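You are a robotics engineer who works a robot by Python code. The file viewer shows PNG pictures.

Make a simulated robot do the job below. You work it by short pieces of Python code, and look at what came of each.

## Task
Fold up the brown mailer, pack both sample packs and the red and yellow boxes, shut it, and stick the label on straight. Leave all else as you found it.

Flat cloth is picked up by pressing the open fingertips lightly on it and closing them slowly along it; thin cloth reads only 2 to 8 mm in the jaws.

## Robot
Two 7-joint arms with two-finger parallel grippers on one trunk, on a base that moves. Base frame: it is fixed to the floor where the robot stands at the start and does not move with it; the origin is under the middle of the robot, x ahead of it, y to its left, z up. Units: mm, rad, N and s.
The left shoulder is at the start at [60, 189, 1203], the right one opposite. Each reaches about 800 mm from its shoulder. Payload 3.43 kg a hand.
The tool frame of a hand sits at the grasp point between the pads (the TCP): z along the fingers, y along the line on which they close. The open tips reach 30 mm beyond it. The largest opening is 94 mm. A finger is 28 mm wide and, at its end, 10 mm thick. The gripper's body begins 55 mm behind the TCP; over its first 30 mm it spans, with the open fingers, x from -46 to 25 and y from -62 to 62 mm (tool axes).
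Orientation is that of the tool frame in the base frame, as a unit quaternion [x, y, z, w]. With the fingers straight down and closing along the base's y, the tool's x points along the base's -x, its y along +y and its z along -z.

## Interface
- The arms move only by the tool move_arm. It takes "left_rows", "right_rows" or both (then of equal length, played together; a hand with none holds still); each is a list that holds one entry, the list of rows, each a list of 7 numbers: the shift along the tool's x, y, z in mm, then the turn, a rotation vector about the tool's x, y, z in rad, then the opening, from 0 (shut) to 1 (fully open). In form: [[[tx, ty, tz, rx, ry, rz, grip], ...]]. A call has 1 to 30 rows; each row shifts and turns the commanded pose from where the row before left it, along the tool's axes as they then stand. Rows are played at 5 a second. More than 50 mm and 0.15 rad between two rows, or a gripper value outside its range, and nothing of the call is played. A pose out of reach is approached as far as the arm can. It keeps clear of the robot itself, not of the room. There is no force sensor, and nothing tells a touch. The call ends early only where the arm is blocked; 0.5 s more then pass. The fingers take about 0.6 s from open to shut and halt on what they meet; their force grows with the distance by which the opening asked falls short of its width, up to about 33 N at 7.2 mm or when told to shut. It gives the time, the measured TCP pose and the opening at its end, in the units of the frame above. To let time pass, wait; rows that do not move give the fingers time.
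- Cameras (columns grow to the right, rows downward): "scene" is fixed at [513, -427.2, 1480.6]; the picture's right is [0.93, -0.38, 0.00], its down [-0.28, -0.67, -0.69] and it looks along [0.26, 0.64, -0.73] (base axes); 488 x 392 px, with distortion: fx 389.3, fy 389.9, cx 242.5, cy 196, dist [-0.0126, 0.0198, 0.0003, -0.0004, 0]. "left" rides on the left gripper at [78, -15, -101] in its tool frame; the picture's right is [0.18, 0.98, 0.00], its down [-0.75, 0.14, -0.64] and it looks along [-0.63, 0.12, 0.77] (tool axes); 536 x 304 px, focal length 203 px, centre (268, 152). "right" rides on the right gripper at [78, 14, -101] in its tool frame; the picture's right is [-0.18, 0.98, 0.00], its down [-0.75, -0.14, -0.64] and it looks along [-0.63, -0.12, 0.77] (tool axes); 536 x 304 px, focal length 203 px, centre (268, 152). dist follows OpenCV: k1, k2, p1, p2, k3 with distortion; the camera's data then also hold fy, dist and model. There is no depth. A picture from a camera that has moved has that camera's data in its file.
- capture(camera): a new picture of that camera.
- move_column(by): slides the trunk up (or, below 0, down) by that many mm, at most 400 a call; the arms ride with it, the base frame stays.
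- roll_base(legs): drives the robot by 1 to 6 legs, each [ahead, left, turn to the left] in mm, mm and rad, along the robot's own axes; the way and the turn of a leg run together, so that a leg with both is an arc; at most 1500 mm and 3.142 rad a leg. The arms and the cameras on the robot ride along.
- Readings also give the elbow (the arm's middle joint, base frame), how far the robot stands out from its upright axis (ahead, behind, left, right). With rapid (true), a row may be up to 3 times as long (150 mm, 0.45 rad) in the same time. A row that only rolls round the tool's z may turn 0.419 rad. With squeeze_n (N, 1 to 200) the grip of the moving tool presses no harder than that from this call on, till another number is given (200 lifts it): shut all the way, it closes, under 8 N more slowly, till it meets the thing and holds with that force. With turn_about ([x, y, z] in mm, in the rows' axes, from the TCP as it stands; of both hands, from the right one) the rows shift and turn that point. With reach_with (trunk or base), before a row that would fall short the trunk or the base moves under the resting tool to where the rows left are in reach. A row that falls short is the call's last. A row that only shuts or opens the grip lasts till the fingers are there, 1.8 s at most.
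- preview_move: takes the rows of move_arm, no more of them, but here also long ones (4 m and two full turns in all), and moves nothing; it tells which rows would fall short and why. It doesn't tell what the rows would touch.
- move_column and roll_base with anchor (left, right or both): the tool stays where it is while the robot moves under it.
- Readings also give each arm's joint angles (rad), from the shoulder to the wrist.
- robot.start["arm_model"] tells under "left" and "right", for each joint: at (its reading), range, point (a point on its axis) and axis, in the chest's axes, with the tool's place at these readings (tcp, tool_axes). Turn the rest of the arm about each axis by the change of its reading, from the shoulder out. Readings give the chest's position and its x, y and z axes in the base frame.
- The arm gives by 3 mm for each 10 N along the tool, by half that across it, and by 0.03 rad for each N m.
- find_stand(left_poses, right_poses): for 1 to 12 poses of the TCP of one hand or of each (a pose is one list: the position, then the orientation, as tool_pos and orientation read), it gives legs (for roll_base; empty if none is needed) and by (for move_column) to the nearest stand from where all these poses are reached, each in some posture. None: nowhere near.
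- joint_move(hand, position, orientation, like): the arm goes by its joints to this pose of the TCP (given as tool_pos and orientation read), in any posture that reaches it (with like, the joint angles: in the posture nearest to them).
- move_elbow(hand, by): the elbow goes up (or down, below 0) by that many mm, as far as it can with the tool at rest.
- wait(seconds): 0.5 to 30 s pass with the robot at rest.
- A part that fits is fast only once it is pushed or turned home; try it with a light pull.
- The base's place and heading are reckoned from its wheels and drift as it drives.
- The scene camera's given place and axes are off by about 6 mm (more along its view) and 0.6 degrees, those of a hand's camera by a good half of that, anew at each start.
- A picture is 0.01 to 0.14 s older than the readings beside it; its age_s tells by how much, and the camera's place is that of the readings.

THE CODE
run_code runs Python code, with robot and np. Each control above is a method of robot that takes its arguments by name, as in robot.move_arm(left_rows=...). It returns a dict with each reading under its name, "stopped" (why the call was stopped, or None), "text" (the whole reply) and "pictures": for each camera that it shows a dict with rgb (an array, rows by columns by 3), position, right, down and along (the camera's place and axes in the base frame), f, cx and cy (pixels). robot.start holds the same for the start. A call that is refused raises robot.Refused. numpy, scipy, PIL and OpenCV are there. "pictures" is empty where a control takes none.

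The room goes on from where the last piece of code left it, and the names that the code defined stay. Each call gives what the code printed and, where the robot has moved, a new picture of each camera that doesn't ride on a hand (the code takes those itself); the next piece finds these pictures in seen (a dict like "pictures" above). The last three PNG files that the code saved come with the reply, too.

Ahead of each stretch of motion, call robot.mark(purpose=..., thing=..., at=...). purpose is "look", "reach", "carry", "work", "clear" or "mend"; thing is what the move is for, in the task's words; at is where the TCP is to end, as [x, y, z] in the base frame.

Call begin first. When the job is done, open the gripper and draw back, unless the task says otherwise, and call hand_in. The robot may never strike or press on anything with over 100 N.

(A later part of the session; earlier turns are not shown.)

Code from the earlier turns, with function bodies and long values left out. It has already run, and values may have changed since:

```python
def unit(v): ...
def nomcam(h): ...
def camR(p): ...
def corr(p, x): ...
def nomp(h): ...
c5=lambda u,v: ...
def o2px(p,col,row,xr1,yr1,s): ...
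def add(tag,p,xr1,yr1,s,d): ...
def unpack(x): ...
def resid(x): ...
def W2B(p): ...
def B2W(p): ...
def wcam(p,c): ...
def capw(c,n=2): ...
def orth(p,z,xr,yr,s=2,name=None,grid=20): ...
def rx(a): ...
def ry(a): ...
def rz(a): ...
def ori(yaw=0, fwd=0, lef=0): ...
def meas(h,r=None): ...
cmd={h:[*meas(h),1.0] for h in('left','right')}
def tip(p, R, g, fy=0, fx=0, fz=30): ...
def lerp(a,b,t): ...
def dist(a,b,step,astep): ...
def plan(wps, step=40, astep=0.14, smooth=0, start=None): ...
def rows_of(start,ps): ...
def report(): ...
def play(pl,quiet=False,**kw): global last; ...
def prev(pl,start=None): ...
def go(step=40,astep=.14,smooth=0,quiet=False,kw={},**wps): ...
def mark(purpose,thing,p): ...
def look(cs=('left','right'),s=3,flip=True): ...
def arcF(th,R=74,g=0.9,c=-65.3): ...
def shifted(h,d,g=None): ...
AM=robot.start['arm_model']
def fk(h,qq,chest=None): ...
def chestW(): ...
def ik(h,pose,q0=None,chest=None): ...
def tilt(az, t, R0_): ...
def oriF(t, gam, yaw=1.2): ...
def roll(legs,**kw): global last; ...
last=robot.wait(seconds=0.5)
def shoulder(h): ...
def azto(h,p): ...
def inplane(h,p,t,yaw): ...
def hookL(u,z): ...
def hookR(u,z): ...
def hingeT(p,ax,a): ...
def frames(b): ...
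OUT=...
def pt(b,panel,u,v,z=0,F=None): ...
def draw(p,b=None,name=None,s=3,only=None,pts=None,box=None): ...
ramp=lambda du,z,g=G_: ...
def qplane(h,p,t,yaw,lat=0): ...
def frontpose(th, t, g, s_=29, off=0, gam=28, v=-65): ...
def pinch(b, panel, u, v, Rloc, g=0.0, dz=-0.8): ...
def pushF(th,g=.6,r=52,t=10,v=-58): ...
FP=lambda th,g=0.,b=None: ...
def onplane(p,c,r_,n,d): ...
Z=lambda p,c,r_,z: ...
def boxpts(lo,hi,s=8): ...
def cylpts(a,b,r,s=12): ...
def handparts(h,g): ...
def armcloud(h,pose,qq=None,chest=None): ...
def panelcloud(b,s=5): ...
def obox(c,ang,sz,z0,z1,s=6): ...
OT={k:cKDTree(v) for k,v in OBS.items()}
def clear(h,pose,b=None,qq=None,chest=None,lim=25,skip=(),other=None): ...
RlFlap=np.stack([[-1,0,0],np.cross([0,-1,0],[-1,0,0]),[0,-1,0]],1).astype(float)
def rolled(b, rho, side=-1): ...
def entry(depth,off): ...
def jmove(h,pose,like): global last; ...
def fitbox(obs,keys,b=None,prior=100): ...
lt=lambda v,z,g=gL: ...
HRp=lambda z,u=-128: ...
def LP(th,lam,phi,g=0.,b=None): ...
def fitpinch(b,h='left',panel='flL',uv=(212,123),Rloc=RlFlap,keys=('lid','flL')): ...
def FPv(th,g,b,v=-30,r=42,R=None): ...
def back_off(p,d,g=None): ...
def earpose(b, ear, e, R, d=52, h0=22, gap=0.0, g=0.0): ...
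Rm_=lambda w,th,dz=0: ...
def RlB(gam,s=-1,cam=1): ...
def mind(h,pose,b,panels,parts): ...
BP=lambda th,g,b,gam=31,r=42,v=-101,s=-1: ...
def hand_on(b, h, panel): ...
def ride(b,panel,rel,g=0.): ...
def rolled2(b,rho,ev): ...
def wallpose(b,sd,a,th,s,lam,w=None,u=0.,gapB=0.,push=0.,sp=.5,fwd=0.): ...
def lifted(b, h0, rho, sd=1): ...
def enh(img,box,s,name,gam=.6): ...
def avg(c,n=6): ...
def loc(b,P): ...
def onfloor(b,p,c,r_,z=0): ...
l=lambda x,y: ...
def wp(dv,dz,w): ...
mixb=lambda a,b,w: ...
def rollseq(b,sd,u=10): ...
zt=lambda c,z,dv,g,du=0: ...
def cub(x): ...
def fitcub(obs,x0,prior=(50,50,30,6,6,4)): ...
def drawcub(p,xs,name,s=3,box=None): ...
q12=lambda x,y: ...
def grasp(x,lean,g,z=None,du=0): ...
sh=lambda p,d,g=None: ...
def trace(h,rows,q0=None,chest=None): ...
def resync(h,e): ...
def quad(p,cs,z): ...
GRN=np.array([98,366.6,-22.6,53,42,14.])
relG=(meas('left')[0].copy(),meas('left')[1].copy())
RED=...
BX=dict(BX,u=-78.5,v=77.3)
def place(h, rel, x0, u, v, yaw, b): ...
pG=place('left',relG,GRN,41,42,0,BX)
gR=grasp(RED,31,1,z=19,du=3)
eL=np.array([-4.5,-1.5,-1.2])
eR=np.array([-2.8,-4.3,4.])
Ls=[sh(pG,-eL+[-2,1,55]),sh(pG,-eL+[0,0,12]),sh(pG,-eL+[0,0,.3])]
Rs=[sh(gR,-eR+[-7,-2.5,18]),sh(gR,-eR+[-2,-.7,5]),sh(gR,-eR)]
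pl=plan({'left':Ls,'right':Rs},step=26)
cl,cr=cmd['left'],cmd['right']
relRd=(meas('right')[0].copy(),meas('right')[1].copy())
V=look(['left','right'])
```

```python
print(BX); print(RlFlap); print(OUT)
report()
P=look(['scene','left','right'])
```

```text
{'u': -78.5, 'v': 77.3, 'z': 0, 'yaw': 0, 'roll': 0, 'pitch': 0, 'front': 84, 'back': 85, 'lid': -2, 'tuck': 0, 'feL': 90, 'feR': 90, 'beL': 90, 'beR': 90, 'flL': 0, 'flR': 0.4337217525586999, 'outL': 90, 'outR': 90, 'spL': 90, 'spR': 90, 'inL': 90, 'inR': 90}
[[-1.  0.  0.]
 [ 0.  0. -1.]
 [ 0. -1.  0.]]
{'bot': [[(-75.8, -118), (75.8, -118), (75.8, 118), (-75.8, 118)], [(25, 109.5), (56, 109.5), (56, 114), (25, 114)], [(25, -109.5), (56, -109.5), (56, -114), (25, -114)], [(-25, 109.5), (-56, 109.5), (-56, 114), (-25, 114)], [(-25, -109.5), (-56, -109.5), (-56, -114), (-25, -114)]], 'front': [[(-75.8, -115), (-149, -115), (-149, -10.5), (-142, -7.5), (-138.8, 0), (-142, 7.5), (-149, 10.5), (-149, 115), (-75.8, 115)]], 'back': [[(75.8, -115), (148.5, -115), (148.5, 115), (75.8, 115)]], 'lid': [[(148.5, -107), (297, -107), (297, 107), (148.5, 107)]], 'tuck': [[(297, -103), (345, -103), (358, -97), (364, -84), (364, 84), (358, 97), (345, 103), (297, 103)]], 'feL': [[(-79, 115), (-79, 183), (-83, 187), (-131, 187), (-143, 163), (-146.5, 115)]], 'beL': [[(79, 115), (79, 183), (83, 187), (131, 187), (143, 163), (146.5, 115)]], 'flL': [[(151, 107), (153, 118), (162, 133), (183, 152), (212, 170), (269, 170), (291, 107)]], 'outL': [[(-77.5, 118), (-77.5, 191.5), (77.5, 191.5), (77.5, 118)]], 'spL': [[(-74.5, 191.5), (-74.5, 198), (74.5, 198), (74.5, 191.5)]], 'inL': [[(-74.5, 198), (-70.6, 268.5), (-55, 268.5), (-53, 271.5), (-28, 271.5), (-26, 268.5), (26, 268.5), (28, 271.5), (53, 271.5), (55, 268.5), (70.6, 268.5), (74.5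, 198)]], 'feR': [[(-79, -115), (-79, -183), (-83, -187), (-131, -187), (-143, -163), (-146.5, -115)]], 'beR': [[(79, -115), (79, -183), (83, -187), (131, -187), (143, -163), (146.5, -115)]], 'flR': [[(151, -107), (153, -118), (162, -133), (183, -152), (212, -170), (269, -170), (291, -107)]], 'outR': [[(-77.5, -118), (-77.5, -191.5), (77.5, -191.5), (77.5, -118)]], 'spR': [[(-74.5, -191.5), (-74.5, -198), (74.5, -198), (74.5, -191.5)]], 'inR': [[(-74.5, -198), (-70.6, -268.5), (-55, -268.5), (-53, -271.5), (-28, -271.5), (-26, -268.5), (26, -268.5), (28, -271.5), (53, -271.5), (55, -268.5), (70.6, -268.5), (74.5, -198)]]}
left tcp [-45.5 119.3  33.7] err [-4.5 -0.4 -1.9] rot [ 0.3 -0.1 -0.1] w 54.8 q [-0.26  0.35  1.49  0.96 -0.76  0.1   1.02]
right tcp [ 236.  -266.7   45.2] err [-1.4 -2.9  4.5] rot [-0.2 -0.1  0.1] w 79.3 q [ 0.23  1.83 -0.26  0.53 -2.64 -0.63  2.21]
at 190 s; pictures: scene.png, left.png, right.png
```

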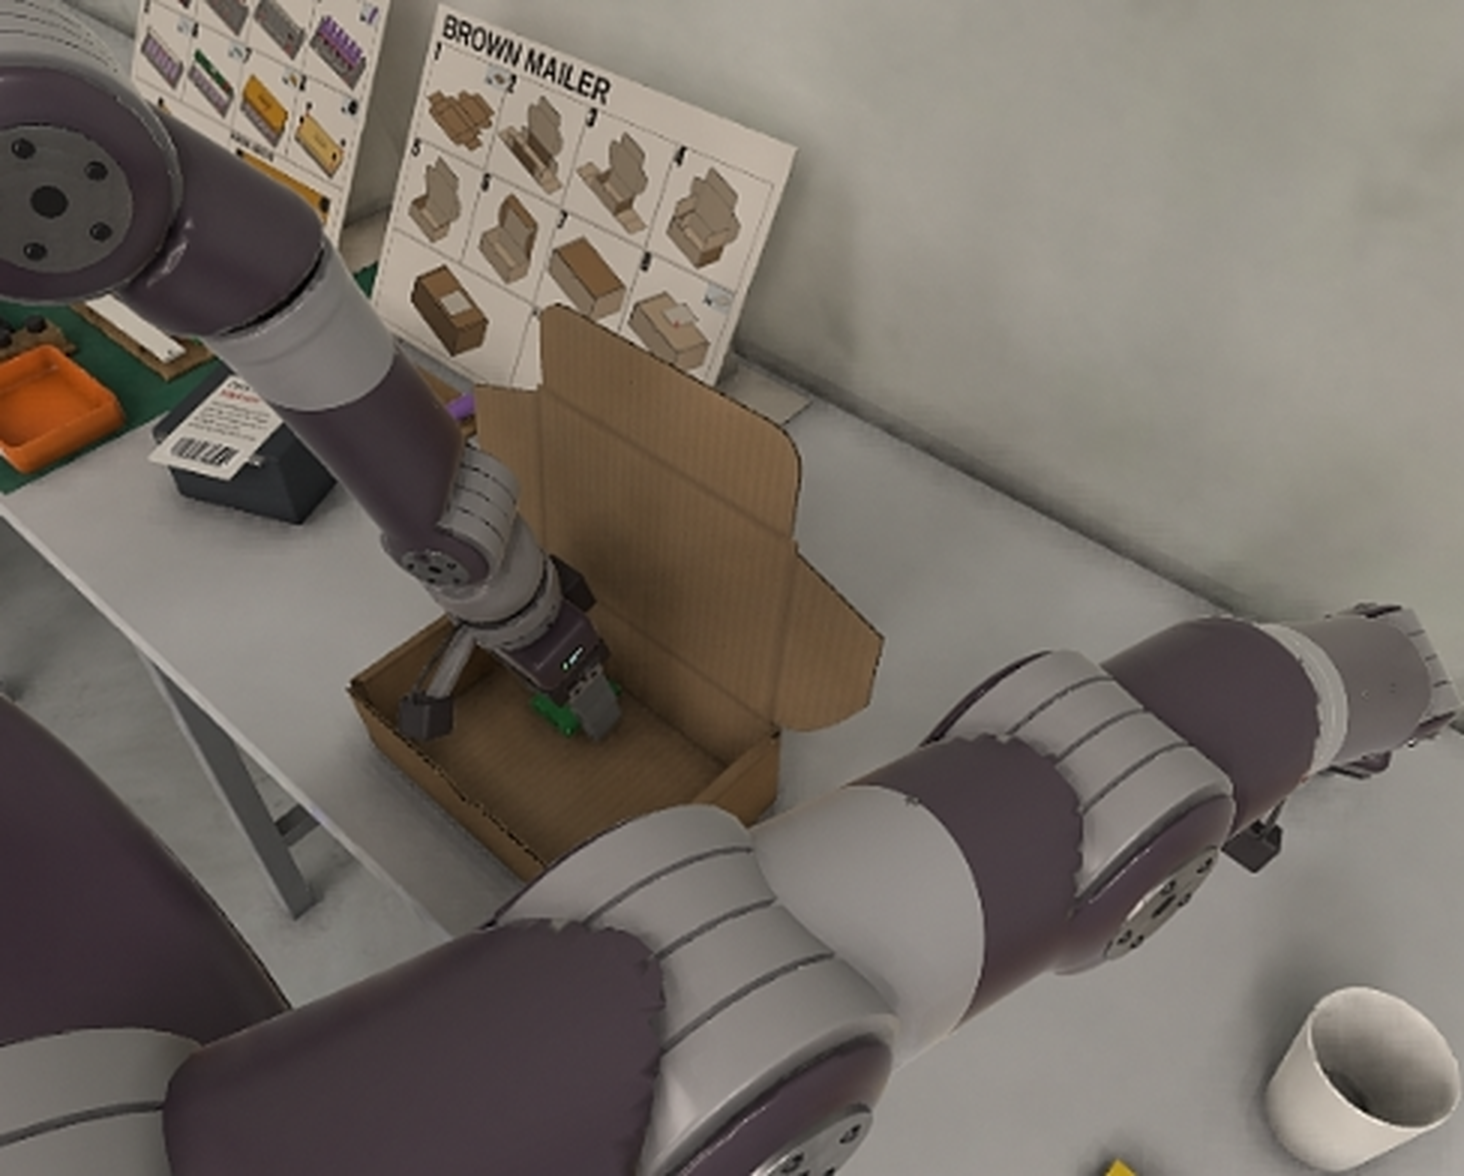

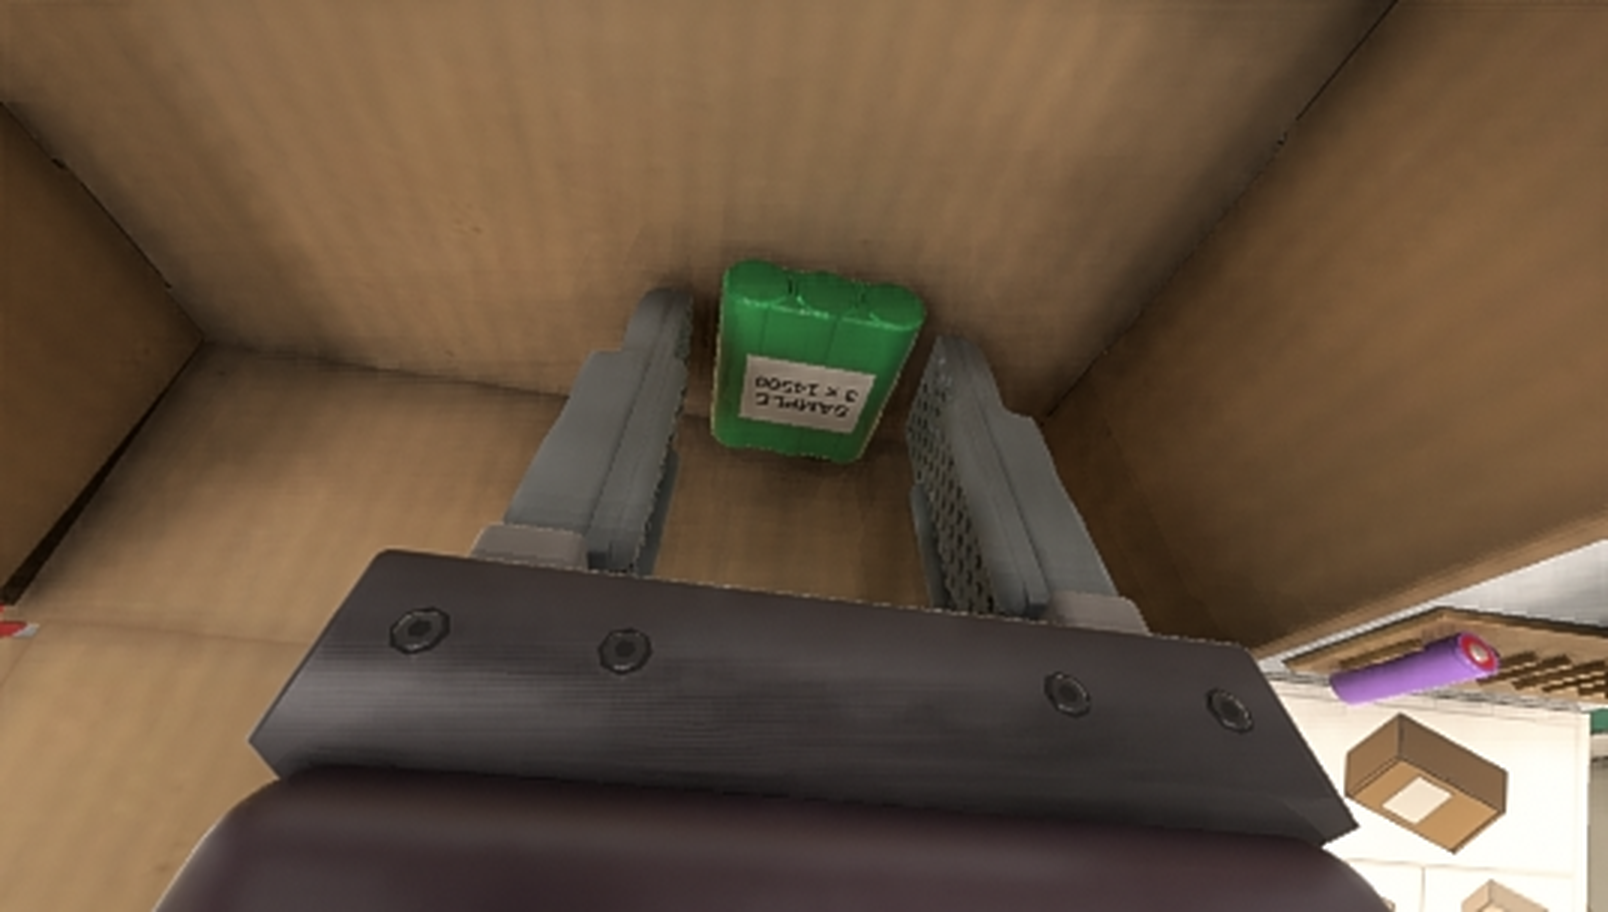

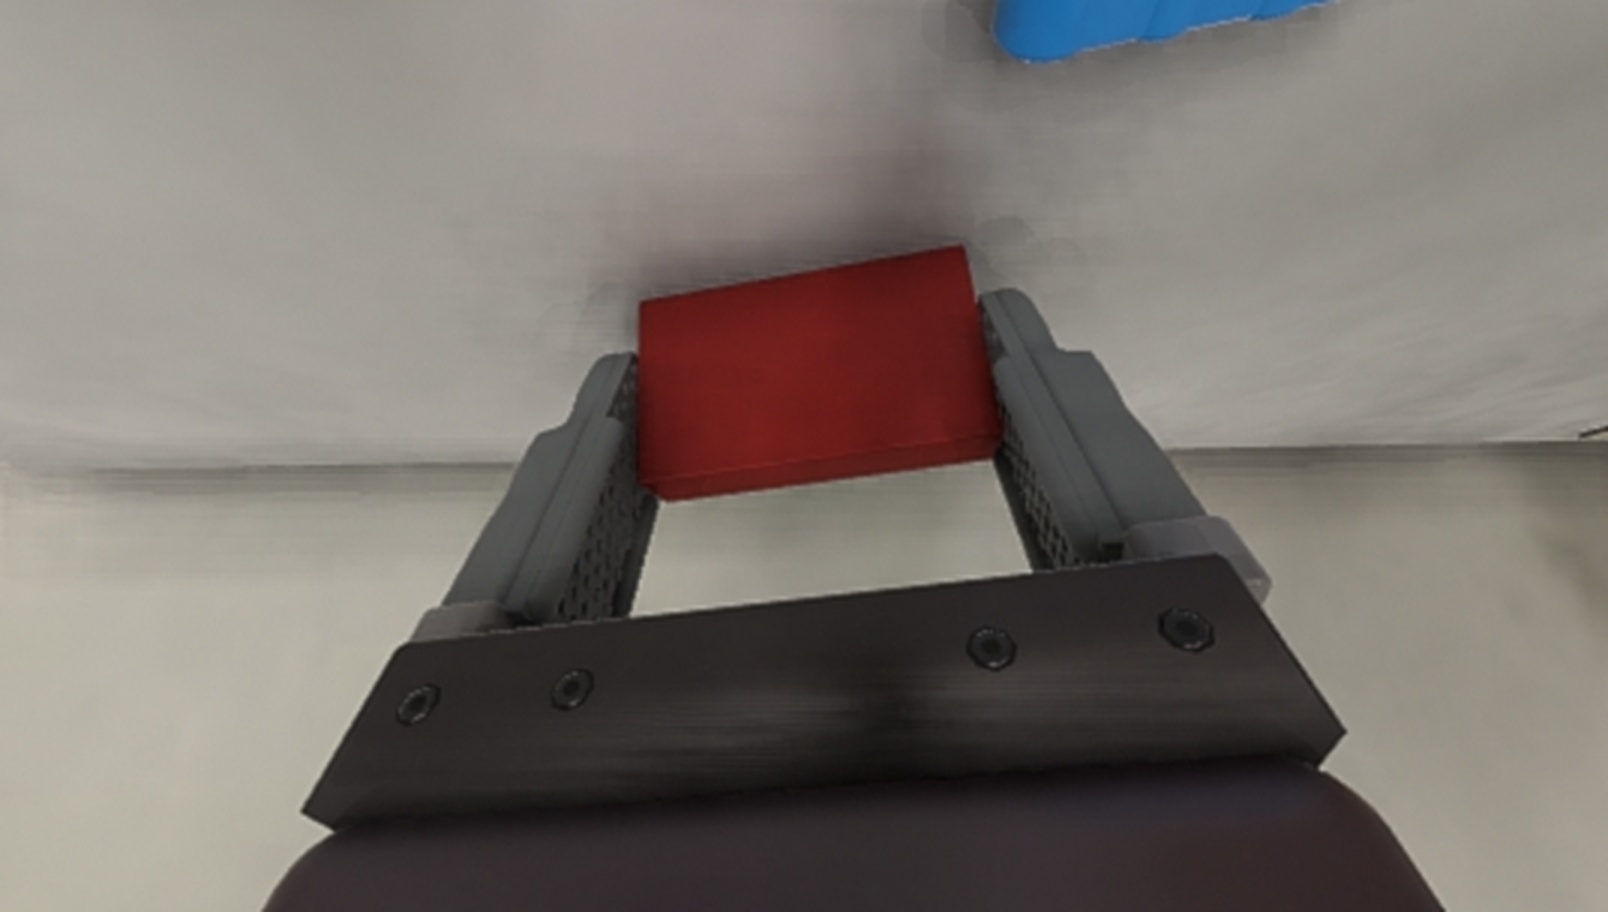

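```python
print(OT.keys())
tR=place('right',relRd,RED,48,-38,0,BX); print(tR[0],tR[1].round(2))
print(clear('right',[tR[0],tR[1],.96],BX,lim=25))
print(cmd['left'][0],cmd['left'][1].round(2))
```

```text
dict_keys(['card', 'stand', 'label', 'cup', 'yellow', 'blue', 'green', 'red', 'wall'])
[-41.193  40.141  46.8  ] [[-0.86 -0.    0.52]
 [-0.    1.   -0.  ]
 [-0.52 -0.   -0.86]]
finger-bot 15, finger-back 14, finger-feR 24, finger-beR 15, finger-outR 18, finger-spR 11, finger-inR 11, body-feR 24, body-outR 21, body-spR 15, body-inR 15, cam-front 8
[-41.061 119.693  35.6  ] [[-0.96 -0.    0.27]
 [-0.    1.   -0.  ]
 [-0.27 -0.   -0.96]]
at 190 s; pictures: none, as the robot has not moved
```

```python
print(np.round(AM['left']['range'],2).tolist()); print(np.round(AM['right']['range'],2).tolist())
def RlF(s,gam,cam):
    g=np.radians(gam); z=-np.array([np.cos(g),s*np.sin(g),0]); x=cam*np.array([np.sin(g),-s*np.cos(g),0]); return np.c_[x,np.cross(z,x),z]
def lidb(al,phi=None,tk=None,b=None):
    b=dict(b or BX); b['lid']=180-al-b['back']
    if phi is not None: b['flL']=b['flR']=phi
    if tk is not None: b['tuck']=tk
    return b
def FP(s,al,phi,g=0,gam=30,cam=1,r=108,d=40,b=None):
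    return pinch(lidb(al,phi,None,b),'flL' if s>0 else 'flR',148.5+r,s*(107+d),RlF(s,gam,cam),g)
C0,A0=chestW(); print(C0)
seq=[(97,0),(95,30),(90,60),(80,97),(60,97),(48,97),(36,97)]
rng=np.random.default_rng(0)
for h,s in(('left',1),('right',-1)):
  for cam in(1,-1):
    for dz in (0,):
      ch=(C0+[-120,60,dz],A0); best=None
      rg=np.array(AM[h]['range'])
      for t in range(14):
        q=rng.uniform(rg[:,0],rg[:,1])*.6+.2*rg.sum(1); qs=[]; er=0
        for al,ph in seq:
            q,e=ik(h,FP(s,al,ph,cam=cam),q,ch); qs.append(q); er+=e
        qs=np.array(qs); mg=np.minimum(qs-rg[:,0],rg[:,1]-qs).min(); sc=er+5*np.abs(np.diff(qs,axis=0)).sum()-30*mg
        if best is None or sc<best[0]: best=(sc,er,mg,qs)
      print(h,cam,dz,round(best[1],1),round(best[2],2)); 
      for q in best[3]: J=fk(h,q,ch)[2]; print('   ',q.round(2),'elb',J[3].round(),'wr',J[5].round())
```

```text
[[-2.25, 2.25], [-0.31, 2.71], [-0.45, 1.66], [0.03, 2.57], [-2.86, 2.86], [-2.01, 0.96], [-3.0, 3.0]]
[[-2.25, 2.25], [-0.31, 2.71], [-0.45, 1.66], [0.03, 2.57], [-2.86, 2.86], [-2.01, 0.96], [-3.0, 3.0]]
[-470.248   13.774  403.1  ]
left 1 0 112.9 0.02
    [ 0.14  1.26  0.15  0.53 -2.63 -1.43 -1.81] elb [-221.  305.  444.] wr [ 42. 342. 381.]
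    [ 0.12  0.72  0.49  1.11 -2.47 -0.81 -1.62] elb [-268.  294.  547.] wr [-48. 321. 389.]
    [ 0.    0.36  0.8   1.37 -2.09 -0.29 -1.5 ] elb [-317.  263.  585.] wr [-133.  263.  383.]
    [-0.29  0.03  1.33  1.22 -1.95  0.26 -0.85] elb [-371.  215.  562.] wr [-204.  165.  351.]
    [-0.38  0.01  1.64  1.22 -2.59  0.81 -0.09] elb [-385.  204.  515.] wr [-288.  165.  263.]
    [-0.41  0.15  1.64  1.17 -2.6   0.94 -0.02] elb [-375.  194.  493.] wr [-298.  161.  233.]
    [-0.43  0.28  1.64  1.04 -2.56  0.94 -0.02] elb [-367.  187.  470.] wr [-290.  153.  210.]
left -1 0 41.8 0.02
    [ 0.12  1.17 -0.21  1.31  0.6   0.94 -1.99] elb [-238.  298.  529.] wr [-10. 325. 381.]
    [ 0.12  1.03 -0.17  1.54  0.72  0.75 -1.69] elb [-255.  296.  564.] wr [-48. 321. 389.]
    [ 0.    0.63  0.26  1.75  1.44  0.26 -1.9 ] elb [-292.  263.  604.] wr [-133.  263.  383.]
    [-0.29  0.02  1.36  1.19  1.24 -0.26 -0.9 ] elb [-373.  215.  559.] wr [-204.  165.  351.]
    [-0.38  0.01  1.64  1.22  0.55 -0.81 -0.09] elb [-385.  204.  515.] wr [-287.  165.  263.]
    [-0.43  0.29  1.64  1.15  0.51 -1.21  0.06] elb [-366.  186.  467.] wr [-321.  165.  199.]
    [-0.47  0.65  1.64  0.9   0.53 -1.5   0.12] elb [-360.  175.  400.] wr [-340.  165.  128.]
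right 1 0 111.0 0.02
    [ 0.12  1.35 -0.1   0.73 -2.63 -1.38 -1.82] elb [-218. -155.  456.] wr [  42. -187.  381.]
    [ 0.1   0.87  0.14  1.36 -2.43 -0.76 -1.66] elb [-259. -144.  560.] wr [ -48. -166.  389.]
    [-0.02  0.48  0.55  1.55 -1.9  -0.26 -1.68] elb [-304. -111.  595.] wr [-133. -109.  383.]
    [-0.31  0.05  1.3   1.22 -1.92  0.27 -0.86] elb [-369.  -63.  562.] wr [-204.  -11.  351.]
    [-0.41  0.02  1.64  1.2  -2.56  0.8  -0.11] elb [-387.  -53.  514.] wr [-287.  -10.  263.]
    [-0.44  0.16  1.64  1.15 -2.57  0.94 -0.03] elb [-376.  -43.  491.] wr [-299.   -6.  232.]
    [-0.45  0.29  1.64  1.02 -2.54  0.94 -0.03] elb [-369.  -36.  468.] wr [-291.    2.  209.]
right -1 0 41.2 0.02
    [ 0.11  1.17 -0.21  1.31  0.6   0.94 -1.98] elb [-238. -147.  528.] wr [ -10. -171.  381.]
    [ 0.1   1.02 -0.17  1.54  0.72  0.74 -1.67] elb [-256. -144.  564.] wr [ -48. -166.  389.]
    [-0.02  0.63  0.27  1.74  1.43  0.25 -1.88] elb [-293. -111.  604.] wr [-133. -108.  383.]
    [-0.31  0.05  1.31  1.22  1.23 -0.27 -0.87] elb [-370.  -63.  562.] wr [-204.  -10.  351.]
    [-0.41  0.02  1.64  1.2   0.58 -0.8  -0.11] elb [-387.  -53.  514.] wr [-288.  -11.  263.]
    [-0.46  0.3   1.64  1.14  0.54 -1.19  0.05] elb [-369.  -34.  466.] wr [-321.  -11.  198.]
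    [-0.5   0.65  1.64  0.89  0.56 -1.49  0.12] elb [-363.  -23.  400.] wr [-340.  -11.  128.]
at 190 s; pictures: none, as the robot has not moved
```

```python
m=AM['right']
for i in range(7): print(i+1,np.round(m['at'][i],2),np.round(m['point'][i]),np.round(m['axis'][i],2))
print(m['tcp'],m['tool_axes'])
print(fk('right',np.array(last['right_joint angles']))[2].round())
print(fk('right',np.zeros(7))[2].round(), fk('right',np.zeros(7))[0].round())
print(last['text'])
```

```text
1 -0.09 [  58. -189. -100.] [ 0.  0. -1.]
2 0.26 [  58. -189.    0.] [-0.09  1.   -0.  ]
3 0.52 [ 100. -185.  154.] [-0.09  1.   -0.  ]
4 2.22 [ 236. -172.  241.] [-0.09  1.   -0.  ]
5 -0.0 [ 281. -168.  160.] [ 0.13  0.01 -0.99]
6 0.13 [ 305. -166.  -22.] [-0.09  1.   -0.  ]
7 0.09 [ 305. -166.  -92.] [ 0. -0. -1.]
[305.4, -166.1, -227.4] [[-1.0, -0.0001, -0.0018], [-0.0001, 1.0, -0.0001], [0.0018, -0.0001, -1.0]]
[[-412. -175.  303.]
 [-412. -175.  403.]
 [-263. -210.  362.]
 [-109. -247.  327.]
 [ -19. -268.  313.]
 [ 135. -304.  220.]
 [ 169. -292.  160.]]
[[-412. -175.  303.]
 [-412. -175.  403.]
 [-412. -175.  562.]
 [-377. -175.  721.]
 [-412. -175.  808.]
 [-412. -175.  991.]
 [-412. -176. 1061.]] [-412. -176. 1196.]
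time: 190.4
left_tool_pos: [602.9, 85.0, 836.7]
left_orientation: [-0.224, 0.965, 0.031, 0.133]
left_width: 54.8
left_joint angles: [-0.265, 0.351, 1.494, 0.955, -0.764, 0.103, 1.019]
left_elbow: [431.2, 38.4, 1280.6]
right_tool_pos: [1025.6, -137.6, 848.2]
right_orientation: [-0.378, 0.886, 0.103, 0.247]
right_width: 79.3
right_joint angles: [0.23, 1.831, -0.258, 0.529, -2.644, -0.63, 2.213]
right_elbow: [706.9, -270.2, 1129.6]
left joints allow a turn about the tool's z of: [6.109, -2.443]
right joints allow a turn about the tool's z of: [0.698, -5.236]
trunk travel left (down, up): [-779.0, 211.0]
robot x, y, heading: [267.7, -198.4, 0.454]
stands out: [752.0, 246.0, 269.0, 373.0]
chest position: [268.0, -196.7, 1206.1]
chest axes: [[0.8988, 0.4384, -0.0021], [-0.4384, 0.8988, 0.0006], [0.0022, 0.0004, 1.0]]
at 190 s; pictures: none, as the robot has not moved
```

```python
def TP(s,al,th,g=0,gam=45,cam=-1,sd=38,v=74,b=None):
    return pinch(lidb(al,None,th,b),'tuck',297+sd,s*v,RlF(s,gam,cam),g)
def pathik(h,poses,q0,ch,sub=4):
    q=np.array(q0,float); q,e=ik(h,poses[0],q,ch); qs=[q]; es=[e]
    for a,b in zip(poses[:-1],poses[1:]):
        em=0
        for t in np.linspace(0,1,sub+1)[1:]:
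            q,e=ik(h,lerp(a,b,t),q,ch); em=max(em,e)
        qs.append(q); es.append(em)
    return np.array(qs),np.array(es)
ch=(C0+[-95,60,0],A0)
for gam in(20,45,70):
  for cam in(-1,1):
    for j7 in(-1.9,1.2):
      qs,es=pathik('left',[TP(1,98,t,gam=gam,cam=cam) for t in(0,35,70,108)],[.1,1.,.1,1.2,-2.3,-1.1,j7],ch)
      if es.max()<3: print(gam,cam,es.round(1)); print(qs.round(2))
seq=[(97,0),(92,30),(83,62),(70,96),(58,97),(47,97),(37,97)]
for dz in(0,60):
  ch=(C0+[-95,60,dz],A0)
  qs,es=pathik('left',[FP(1,a,p,cam=-1) for a,p in seq],[.1,1.,.1,1.3,-2.5,-.9,1.15],ch); print(dz,es.round(1)); print(qs.round(2))
```

```text
20 -1 [0. 0. 0. 0.]
[[-0.05  1.15 -0.12  0.84 -2.78 -1.41  1.57]
 [-0.07  0.44  0.39  1.58 -2.19 -0.39  0.72]
 [-0.1  -0.22  1.64  1.15 -0.49 -0.58 -1.1 ]
 [-0.11  0.48  1.63  0.83 -0.24 -1.55 -1.58]]
20 -1 [0. 0. 0. 0.]
[[-0.05  1.14 -0.1   0.82 -2.78 -1.41  1.57]
 [-0.07  0.42  0.44  1.55 -2.2  -0.39  0.74]
 [-0.1  -0.22  1.64  1.15 -0.49 -0.58 -1.1 ]
 [-0.11  0.48  1.63  0.83 -0.24 -1.55 -1.58]]
45 -1 [0. 0. 0. 0.]
[[ 0.1   1.18 -0.1   0.94 -2.36 -1.42  1.28]
 [ 0.13  0.69  0.23  1.56 -1.84 -0.88  0.24]
 [ 0.16  0.57  0.62  1.67 -1.11 -1.09 -0.94]
 [ 0.17  0.89  0.81  1.36 -0.95 -1.64 -1.62]]
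45 -1 [0. 0. 0. 0.]
[[ 0.1   1.16 -0.04  0.9  -2.36 -1.42  1.29]
 [ 0.13  0.64  0.33  1.5  -1.85 -0.88  0.25]
 [ 0.16  0.49  0.76  1.57 -1.13 -1.08 -0.9 ]
 [ 0.17  0.82  0.95  1.24 -0.95 -1.62 -1.59]]
70 -1 [0. 0. 0. 0.]
[[ 0.2   1.33 -0.09  0.93 -1.99 -1.57  1.07]
 [ 0.23  1.04  0.11  1.33 -1.81 -1.37  0.18]
 [ 0.25  0.99  0.28  1.44 -1.59 -1.4  -0.67]
 [ 0.26  1.15  0.37  1.28 -1.47 -1.6  -1.4 ]]
70 -1 [0. 0. 0. 0.]
[[ 0.2   1.29 -0.    0.88 -1.99 -1.57  1.08]
 [ 0.23  0.98  0.24  1.24 -1.81 -1.37  0.19]
 [ 0.25  0.92  0.43  1.33 -1.59 -1.4  -0.64]
 [ 0.26  1.08  0.53  1.16 -1.47 -1.6  -1.36]]
0 [0. 0. 0. 0. 0. 0. 0.]
[[ 0.15  1.19 -0.04  0.98 -2.61 -1.26  1.23]
 [ 0.13  0.76  0.19  1.56 -2.27 -0.64  1.26]
 [-0.01  0.13  1.05  1.49 -1.08 -0.26  0.65]
 [-0.35 -0.07  1.47  1.4   0.61 -0.58 -0.2 ]
 [-0.43  0.01  1.64  1.33  0.55 -0.94 -0.02]
 [-0.49  0.31  1.64  1.23  0.55 -1.3   0.11]
 [-0.53  0.61  1.64  1.02  0.58 -1.55  0.17]]
60 [0. 0. 0. 0. 0. 0. 0.]
[[ 0.15  1.32 -0.03  0.92 -2.6  -1.19  1.19]
 [ 0.13  0.88  0.25  1.49 -2.15 -0.58  1.11]
 [-0.01  0.27  1.16  1.34 -0.8  -0.32  0.35]
 [-0.35  0.22  1.43  1.31  0.5  -0.71 -0.07]
 [-0.43  0.36  1.58  1.18  0.51 -1.06  0.06]
 [-0.49  0.62  1.64  0.96  0.54 -1.33  0.13]
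 [-0.53  0.94  1.59  0.72  0.58 -1.54  0.16]]
at 190 s; pictures: none, as the robot has not moved
```

```python
L0=cmd['left']; t0=L0[0]+L0[1][:,2]*30
Lw=TP(1,98,0,g=.3,gam=55); Lw=tip([-20,290,300],Lw[1],.3)
def mid(a,b,t,p,g): return tip(p,lerp(a,b,t)[1],g)
wl=[tip(t0+[-5,0,35],L0[1],.58),tip(t0+[-20,0,100],rx(-14)@L0[1],.5),mid([L0[0],rx(-14)@L0[1],0],Lw,.45,[-70,205,190],.4),Lw]
R0=cmd['right']
wr=[sh(R0,[-2,0,12]),sh(R0,[-12,0,40]),sh(R0,[-30,0,60]),sh(R0,[-45,0,70])]
pl=plan({'left':wl},step=40,astep=.14,smooth=1); r=prev(pl)
q=np.array(last['left_joint angles'])
for p in pl['left']:
    q,e=ik('left',p,q); print(p[0].round(),q.round(2),round(e,1),clear('left',p,BX,q,lim=20,skip=('green',)))
```

```text
14 rows: every row is in reach
[-47. 121.  74.] [-0.24  0.29  1.3   1.24 -0.73  0.05  0.97] 0.0 
[-55. 124. 110.] [-0.16  0.33  0.98  1.62 -0.92 -0.13  1.11] 0.0 
[-61. 138. 137.] [-0.04  0.31  0.85  1.79 -1.12 -0.27  1.14] 0.0 
[-66. 155. 158.] [ 0.08  0.3   0.77  1.88 -1.33 -0.39  1.13] 0.0 
[-69. 174. 173.] [ 0.2   0.3   0.72  1.92 -1.51 -0.48  1.09] 0.0 
[-72. 192. 189.] [ 0.3   0.31  0.67  1.93 -1.69 -0.58  1.06] 0.0 
[-71. 209. 204.] [ 0.39  0.33  0.61  1.91 -1.87 -0.68  1.05] 0.0 
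[-67. 225. 220.] [ 0.46  0.37  0.56  1.86 -2.02 -0.8   1.03] 0.0 
[-63. 242. 236.] [ 0.52  0.41  0.52  1.8  -2.14 -0.92  1.01] 0.0 
[-55. 257. 252.] [ 0.55  0.46  0.46  1.71 -2.24 -1.06  0.98] 0.0 
[-46. 271. 268.] [ 0.57  0.52  0.41  1.61 -2.32 -1.19  0.95] 0.0 
[-36. 286. 284.] [ 0.59  0.6   0.36  1.5  -2.37 -1.34  0.91] 0.0 
[-27. 300. 301.] [ 0.6   0.68  0.3   1.37 -2.42 -1.48  0.86] 0.0 
[-18. 315. 317.] [ 0.6   0.77  0.23  1.24 -2.46 -1.63  0.82] 0.0
at 190 s; pictures: scene
```

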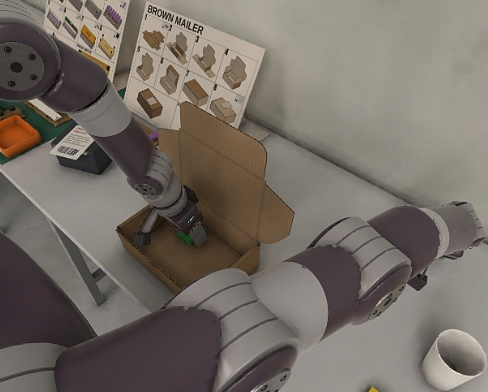

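```python
Lw=tip([-30,255,265],Lw[1],.3)
wl=[tip(t0+[-5,0,35],L0[1],.58),tip(t0+[-20,0,100],rx(-14)@L0[1],.5),mid([L0[0],rx(-14)@L0[1],0],Lw,.45,[-65,190,185],.4),Lw]
mark('clear','green sample pack',Lw[0])
go(left=wl,step=40,astep=.14,smooth=1)
tR=place('right',relRd,RED,47,-38,0,BX)
mark('carry','red box',tR[0])
go(right=[sh(R0,[-3,0,15]),sh(R0,[-25,3,45])],step=25,smooth=1)
P=look(['scene','left','right'])
```

```text
left tcp [-32.4 279.  280.8] err [-4.8 -0.6 -1.2] rot [-0.  -0.2 -0.1] w 28.8 q [ 0.55  0.74  0.24  1.44 -2.42 -1.47  0.72]
right tcp [ 236.6 -267.3   43.9] err [-0.8 -3.5  3.2] rot [-0.1 -0.   0.1] w 79.3 q [ 0.23  1.84 -0.26  0.5  -2.65 -0.65  2.22]
left tcp [-32.  278.8 280.8] err [-4.4 -0.8 -1.2] rot [-0.  -0.2 -0.1] w 28.8 q [ 0.55  0.74  0.24  1.44 -2.42 -1.47  0.72]
right tcp [ 210.6 -265.3   90.1] err [-1.8 -4.5  4.4] rot [ 0.  -0.   0.1] w 79.3 q [ 0.24  1.48 -0.22  1.08 -2.4  -0.44  1.92]
at 195 s; pictures: scene, scene.png, left.png, right.png
```

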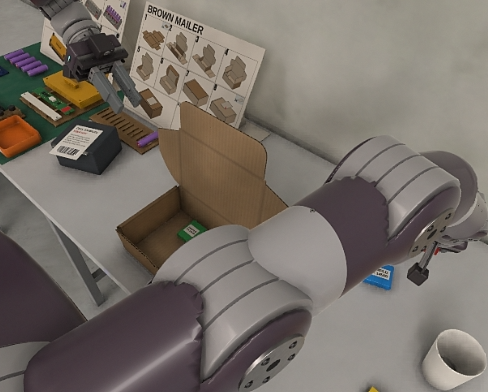

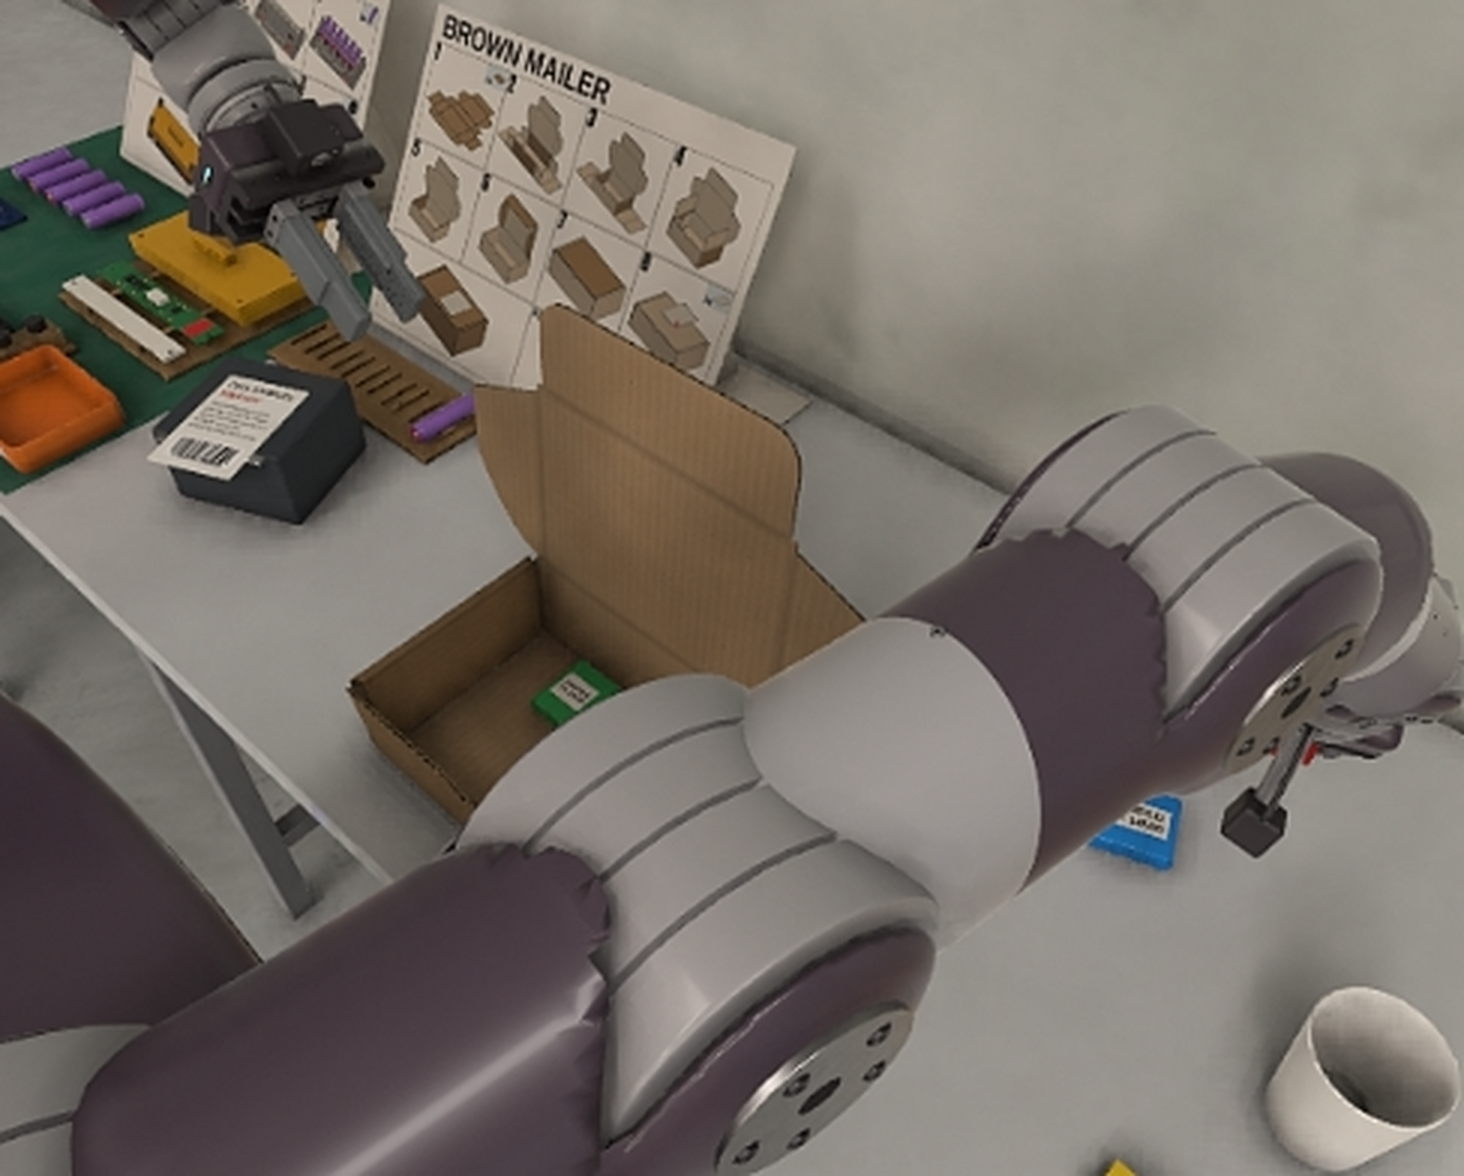

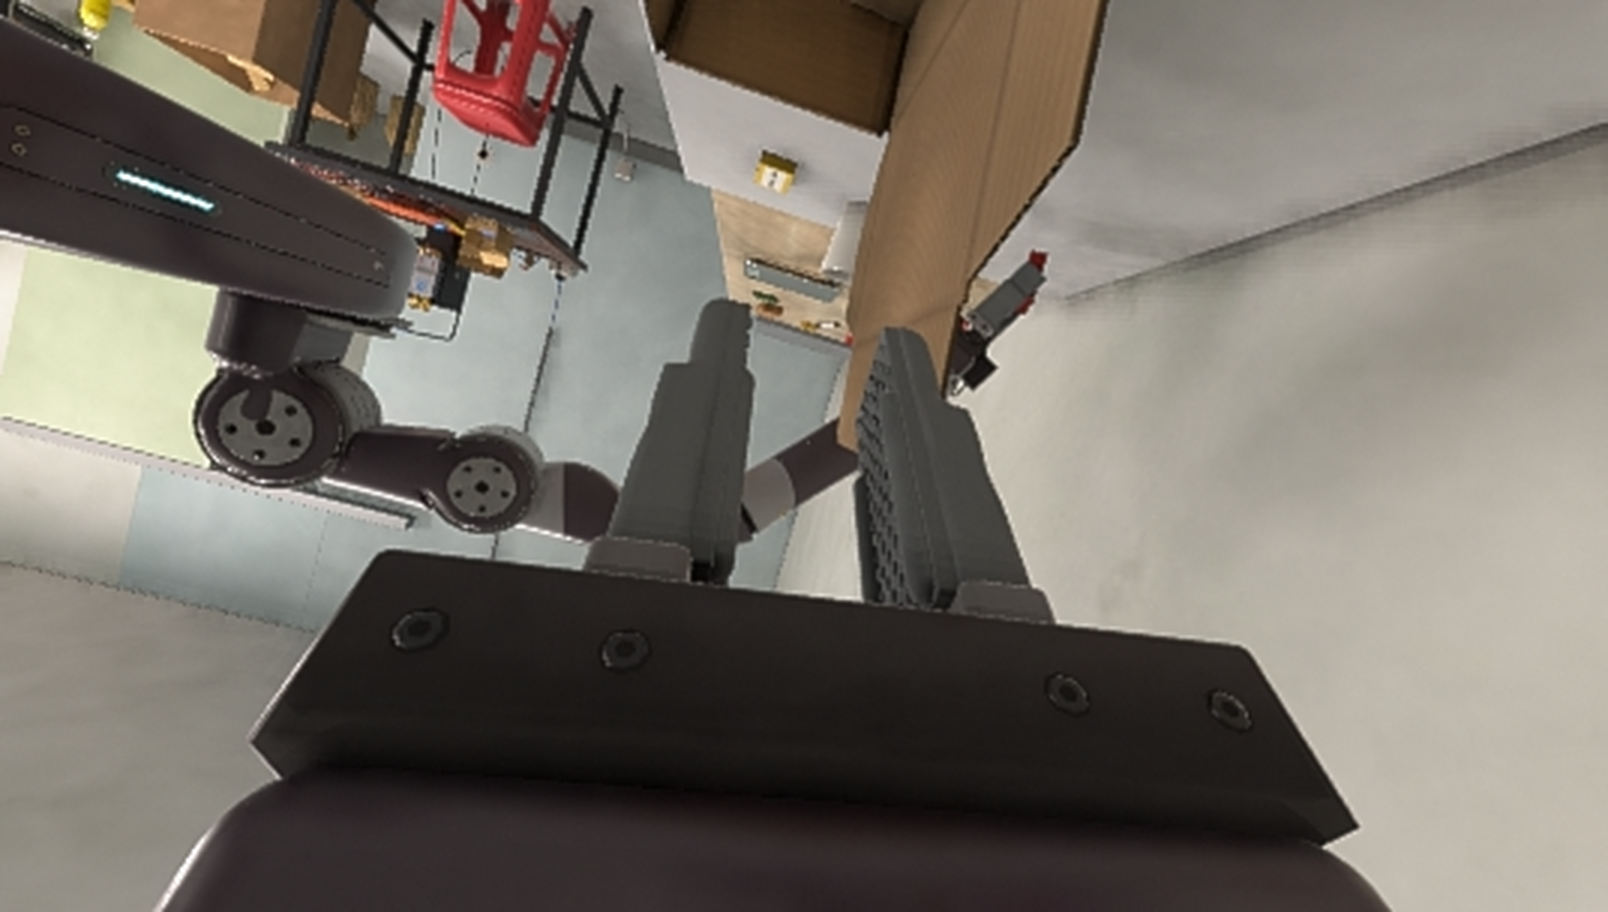

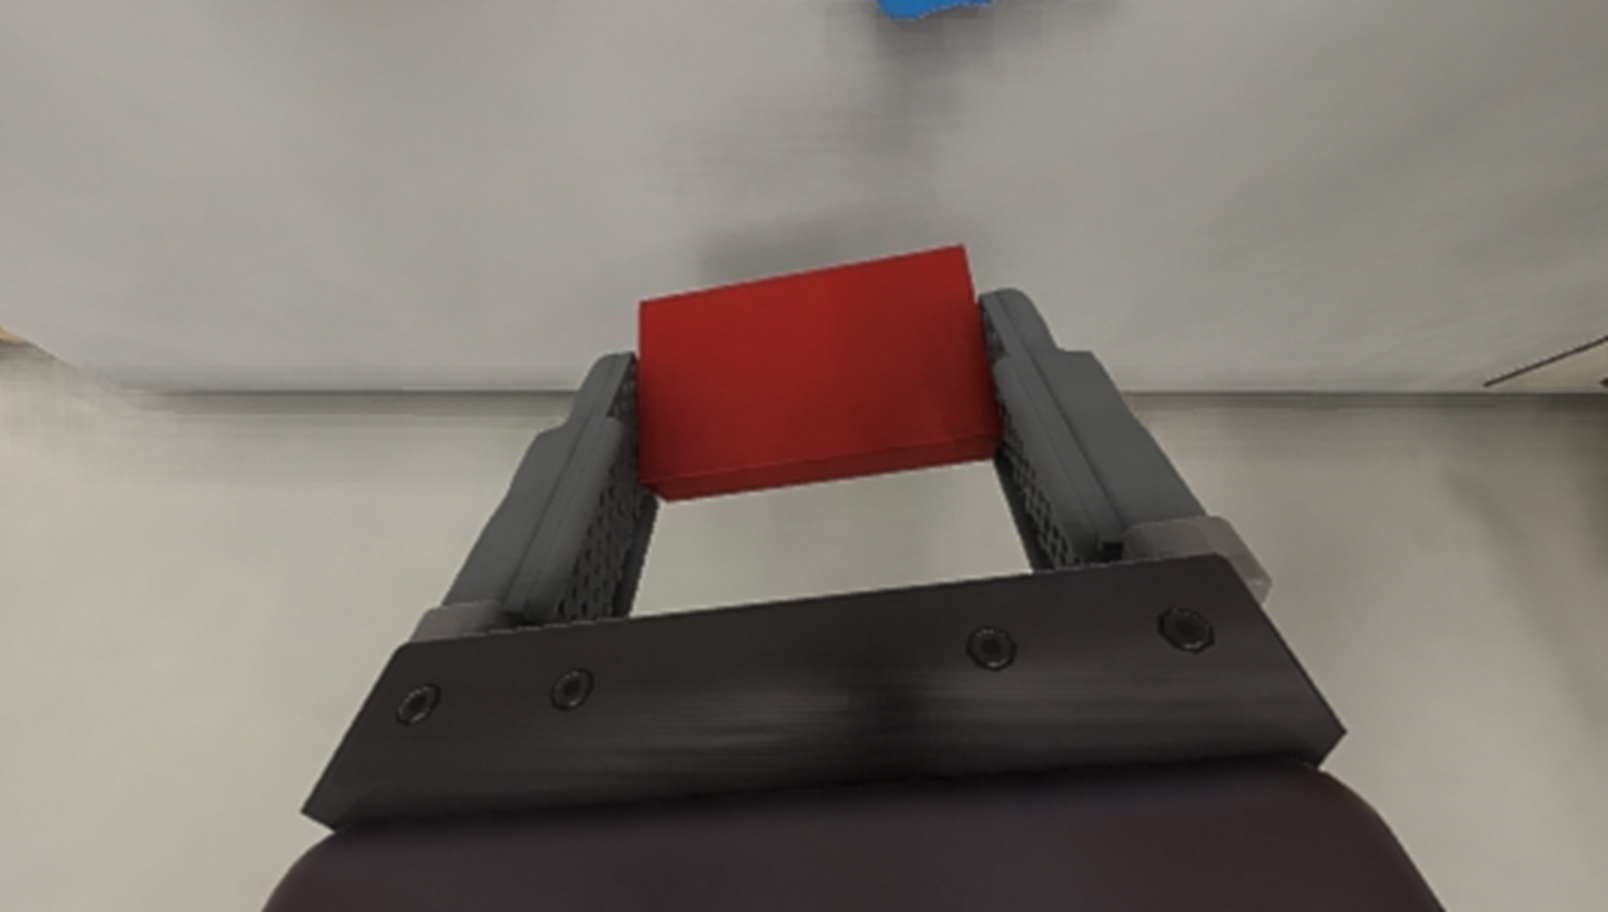

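```python
R1=cmd['right']; tipof=lambda p:p[0]+p[1][:,2]*30
print(tipof(R1),tipof(tR))
tR=place('right',relRd,RED,47,-38,0,BX); tT=tipof(tR)
# a few degrees less lean keeps the camera off the front wall
wr=[tip([90,-230,115],rz(20)@ori(0,36),0),tip([-45,-150,135],rz(20)@ori(0,38),0),tip([-55,-20,135],rz(8)@ori(0,33),0),tip(tT+[-8,0,105],tR[1],0),tip(tT+[-2,0,45],tR[1],0)]
pl=plan({'right':wr},step=36,astep=.1,smooth=1); r=prev(pl)
q=np.array(last['right_joint angles'])
for p in pl['right']:
    q,e=ik('right',p,q); print(tipof(p).round(),q.round(2),round(e,1),clear('right',[p[0],p[1],.85],BX,q,lim=22,skip=('green','red')))
```

```text
[ 226.956 -255.519   60.   ] [-26.719  40.05   21.099]
16 rows: every row is in reach
[ 196. -250.   73.] [ 0.24  1.32 -0.12  1.3  -2.05 -0.34  1.56] 0.0 
[ 164. -244.   85.] [ 0.24  1.11  0.08  1.42 -1.67 -0.31  1.15] 0.0 
[ 133. -238.   98.] [ 0.25  0.92  0.3   1.48 -1.37 -0.34  0.84] 0.0 
[ 102. -228.  107.] [ 0.25  0.75  0.48  1.54 -1.15 -0.37  0.61] 0.0 
[  71. -216.  116.] [ 0.25  0.6   0.63  1.61 -0.98 -0.41  0.43] 0.0 
[  41. -201.  122.] [ 0.23  0.47  0.75  1.69 -0.83 -0.46  0.29] 0.0 
[  12. -184.  127.] [ 0.2   0.36  0.84  1.77 -0.7  -0.51  0.18] 0.0 
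[ -16. -164.  131.] [ 0.14  0.27  0.92  1.85 -0.57 -0.56  0.09] 0.0 
[ -35. -136.  133.] [ 0.03  0.19  0.97  1.91 -0.38 -0.58  0.04] 0.0 
[ -48. -106.  135.] [-0.13  0.16  0.99  1.95 -0.17 -0.58  0.02] 0.0 
[-51. -73. 135.] [-0.3   0.17  0.96  1.94  0.08 -0.54 -0.01] 0.0 
[-52. -39. 134.] [-0.45  0.22  0.89  1.91  0.34 -0.49 -0.06] 0.0 
[-50.  -6. 133.] [-0.58  0.32  0.78  1.89  0.61 -0.44 -0.16] 0.0 
[-40.  25. 128.] [-0.66  0.47  0.62  1.85  0.9  -0.4  -0.31] 0.0 
[-32.  40. 100.] [-0.69  0.6   0.59  1.76  0.98 -0.41 -0.32] 0.0 
[-29.  40.  66.] [-0.69  0.68  0.64  1.66  0.9  -0.43 -0.24] 0.0 finger-back 20, finger-lid 20, finger-beR 20, finger-spR 16, finger-inR 16
at 195 s; pictures: scene
```

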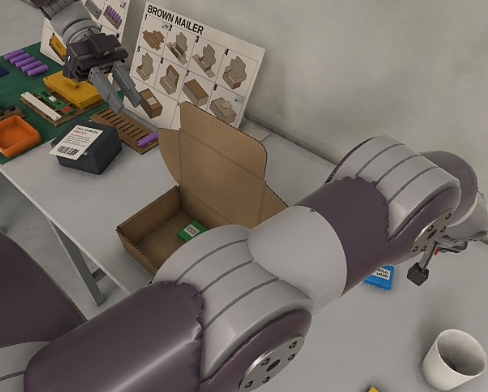

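```python
play(pl)
P=look(['right','scene']); draw(P['right'],BX,'right.png',only=['bot','back','inR','inL','front'])
```

```text
left tcp [-32.1 279.2 280.3] err [-4.5 -0.4 -1.7] rot [-0.  -0.2 -0.1] w 28.8 q [ 0.55  0.74  0.24  1.44 -2.42 -1.47  0.72]
right tcp [-46.8  37.2  94.4] err [-2.6 -2.9  2.6] rot [ 0.  -0.1  0. ] w 79.3 q [-0.68  0.81  0.4   1.85  0.79 -0.48 -0.13]
at 200 s; pictures: scene, scene.png, right.png
```

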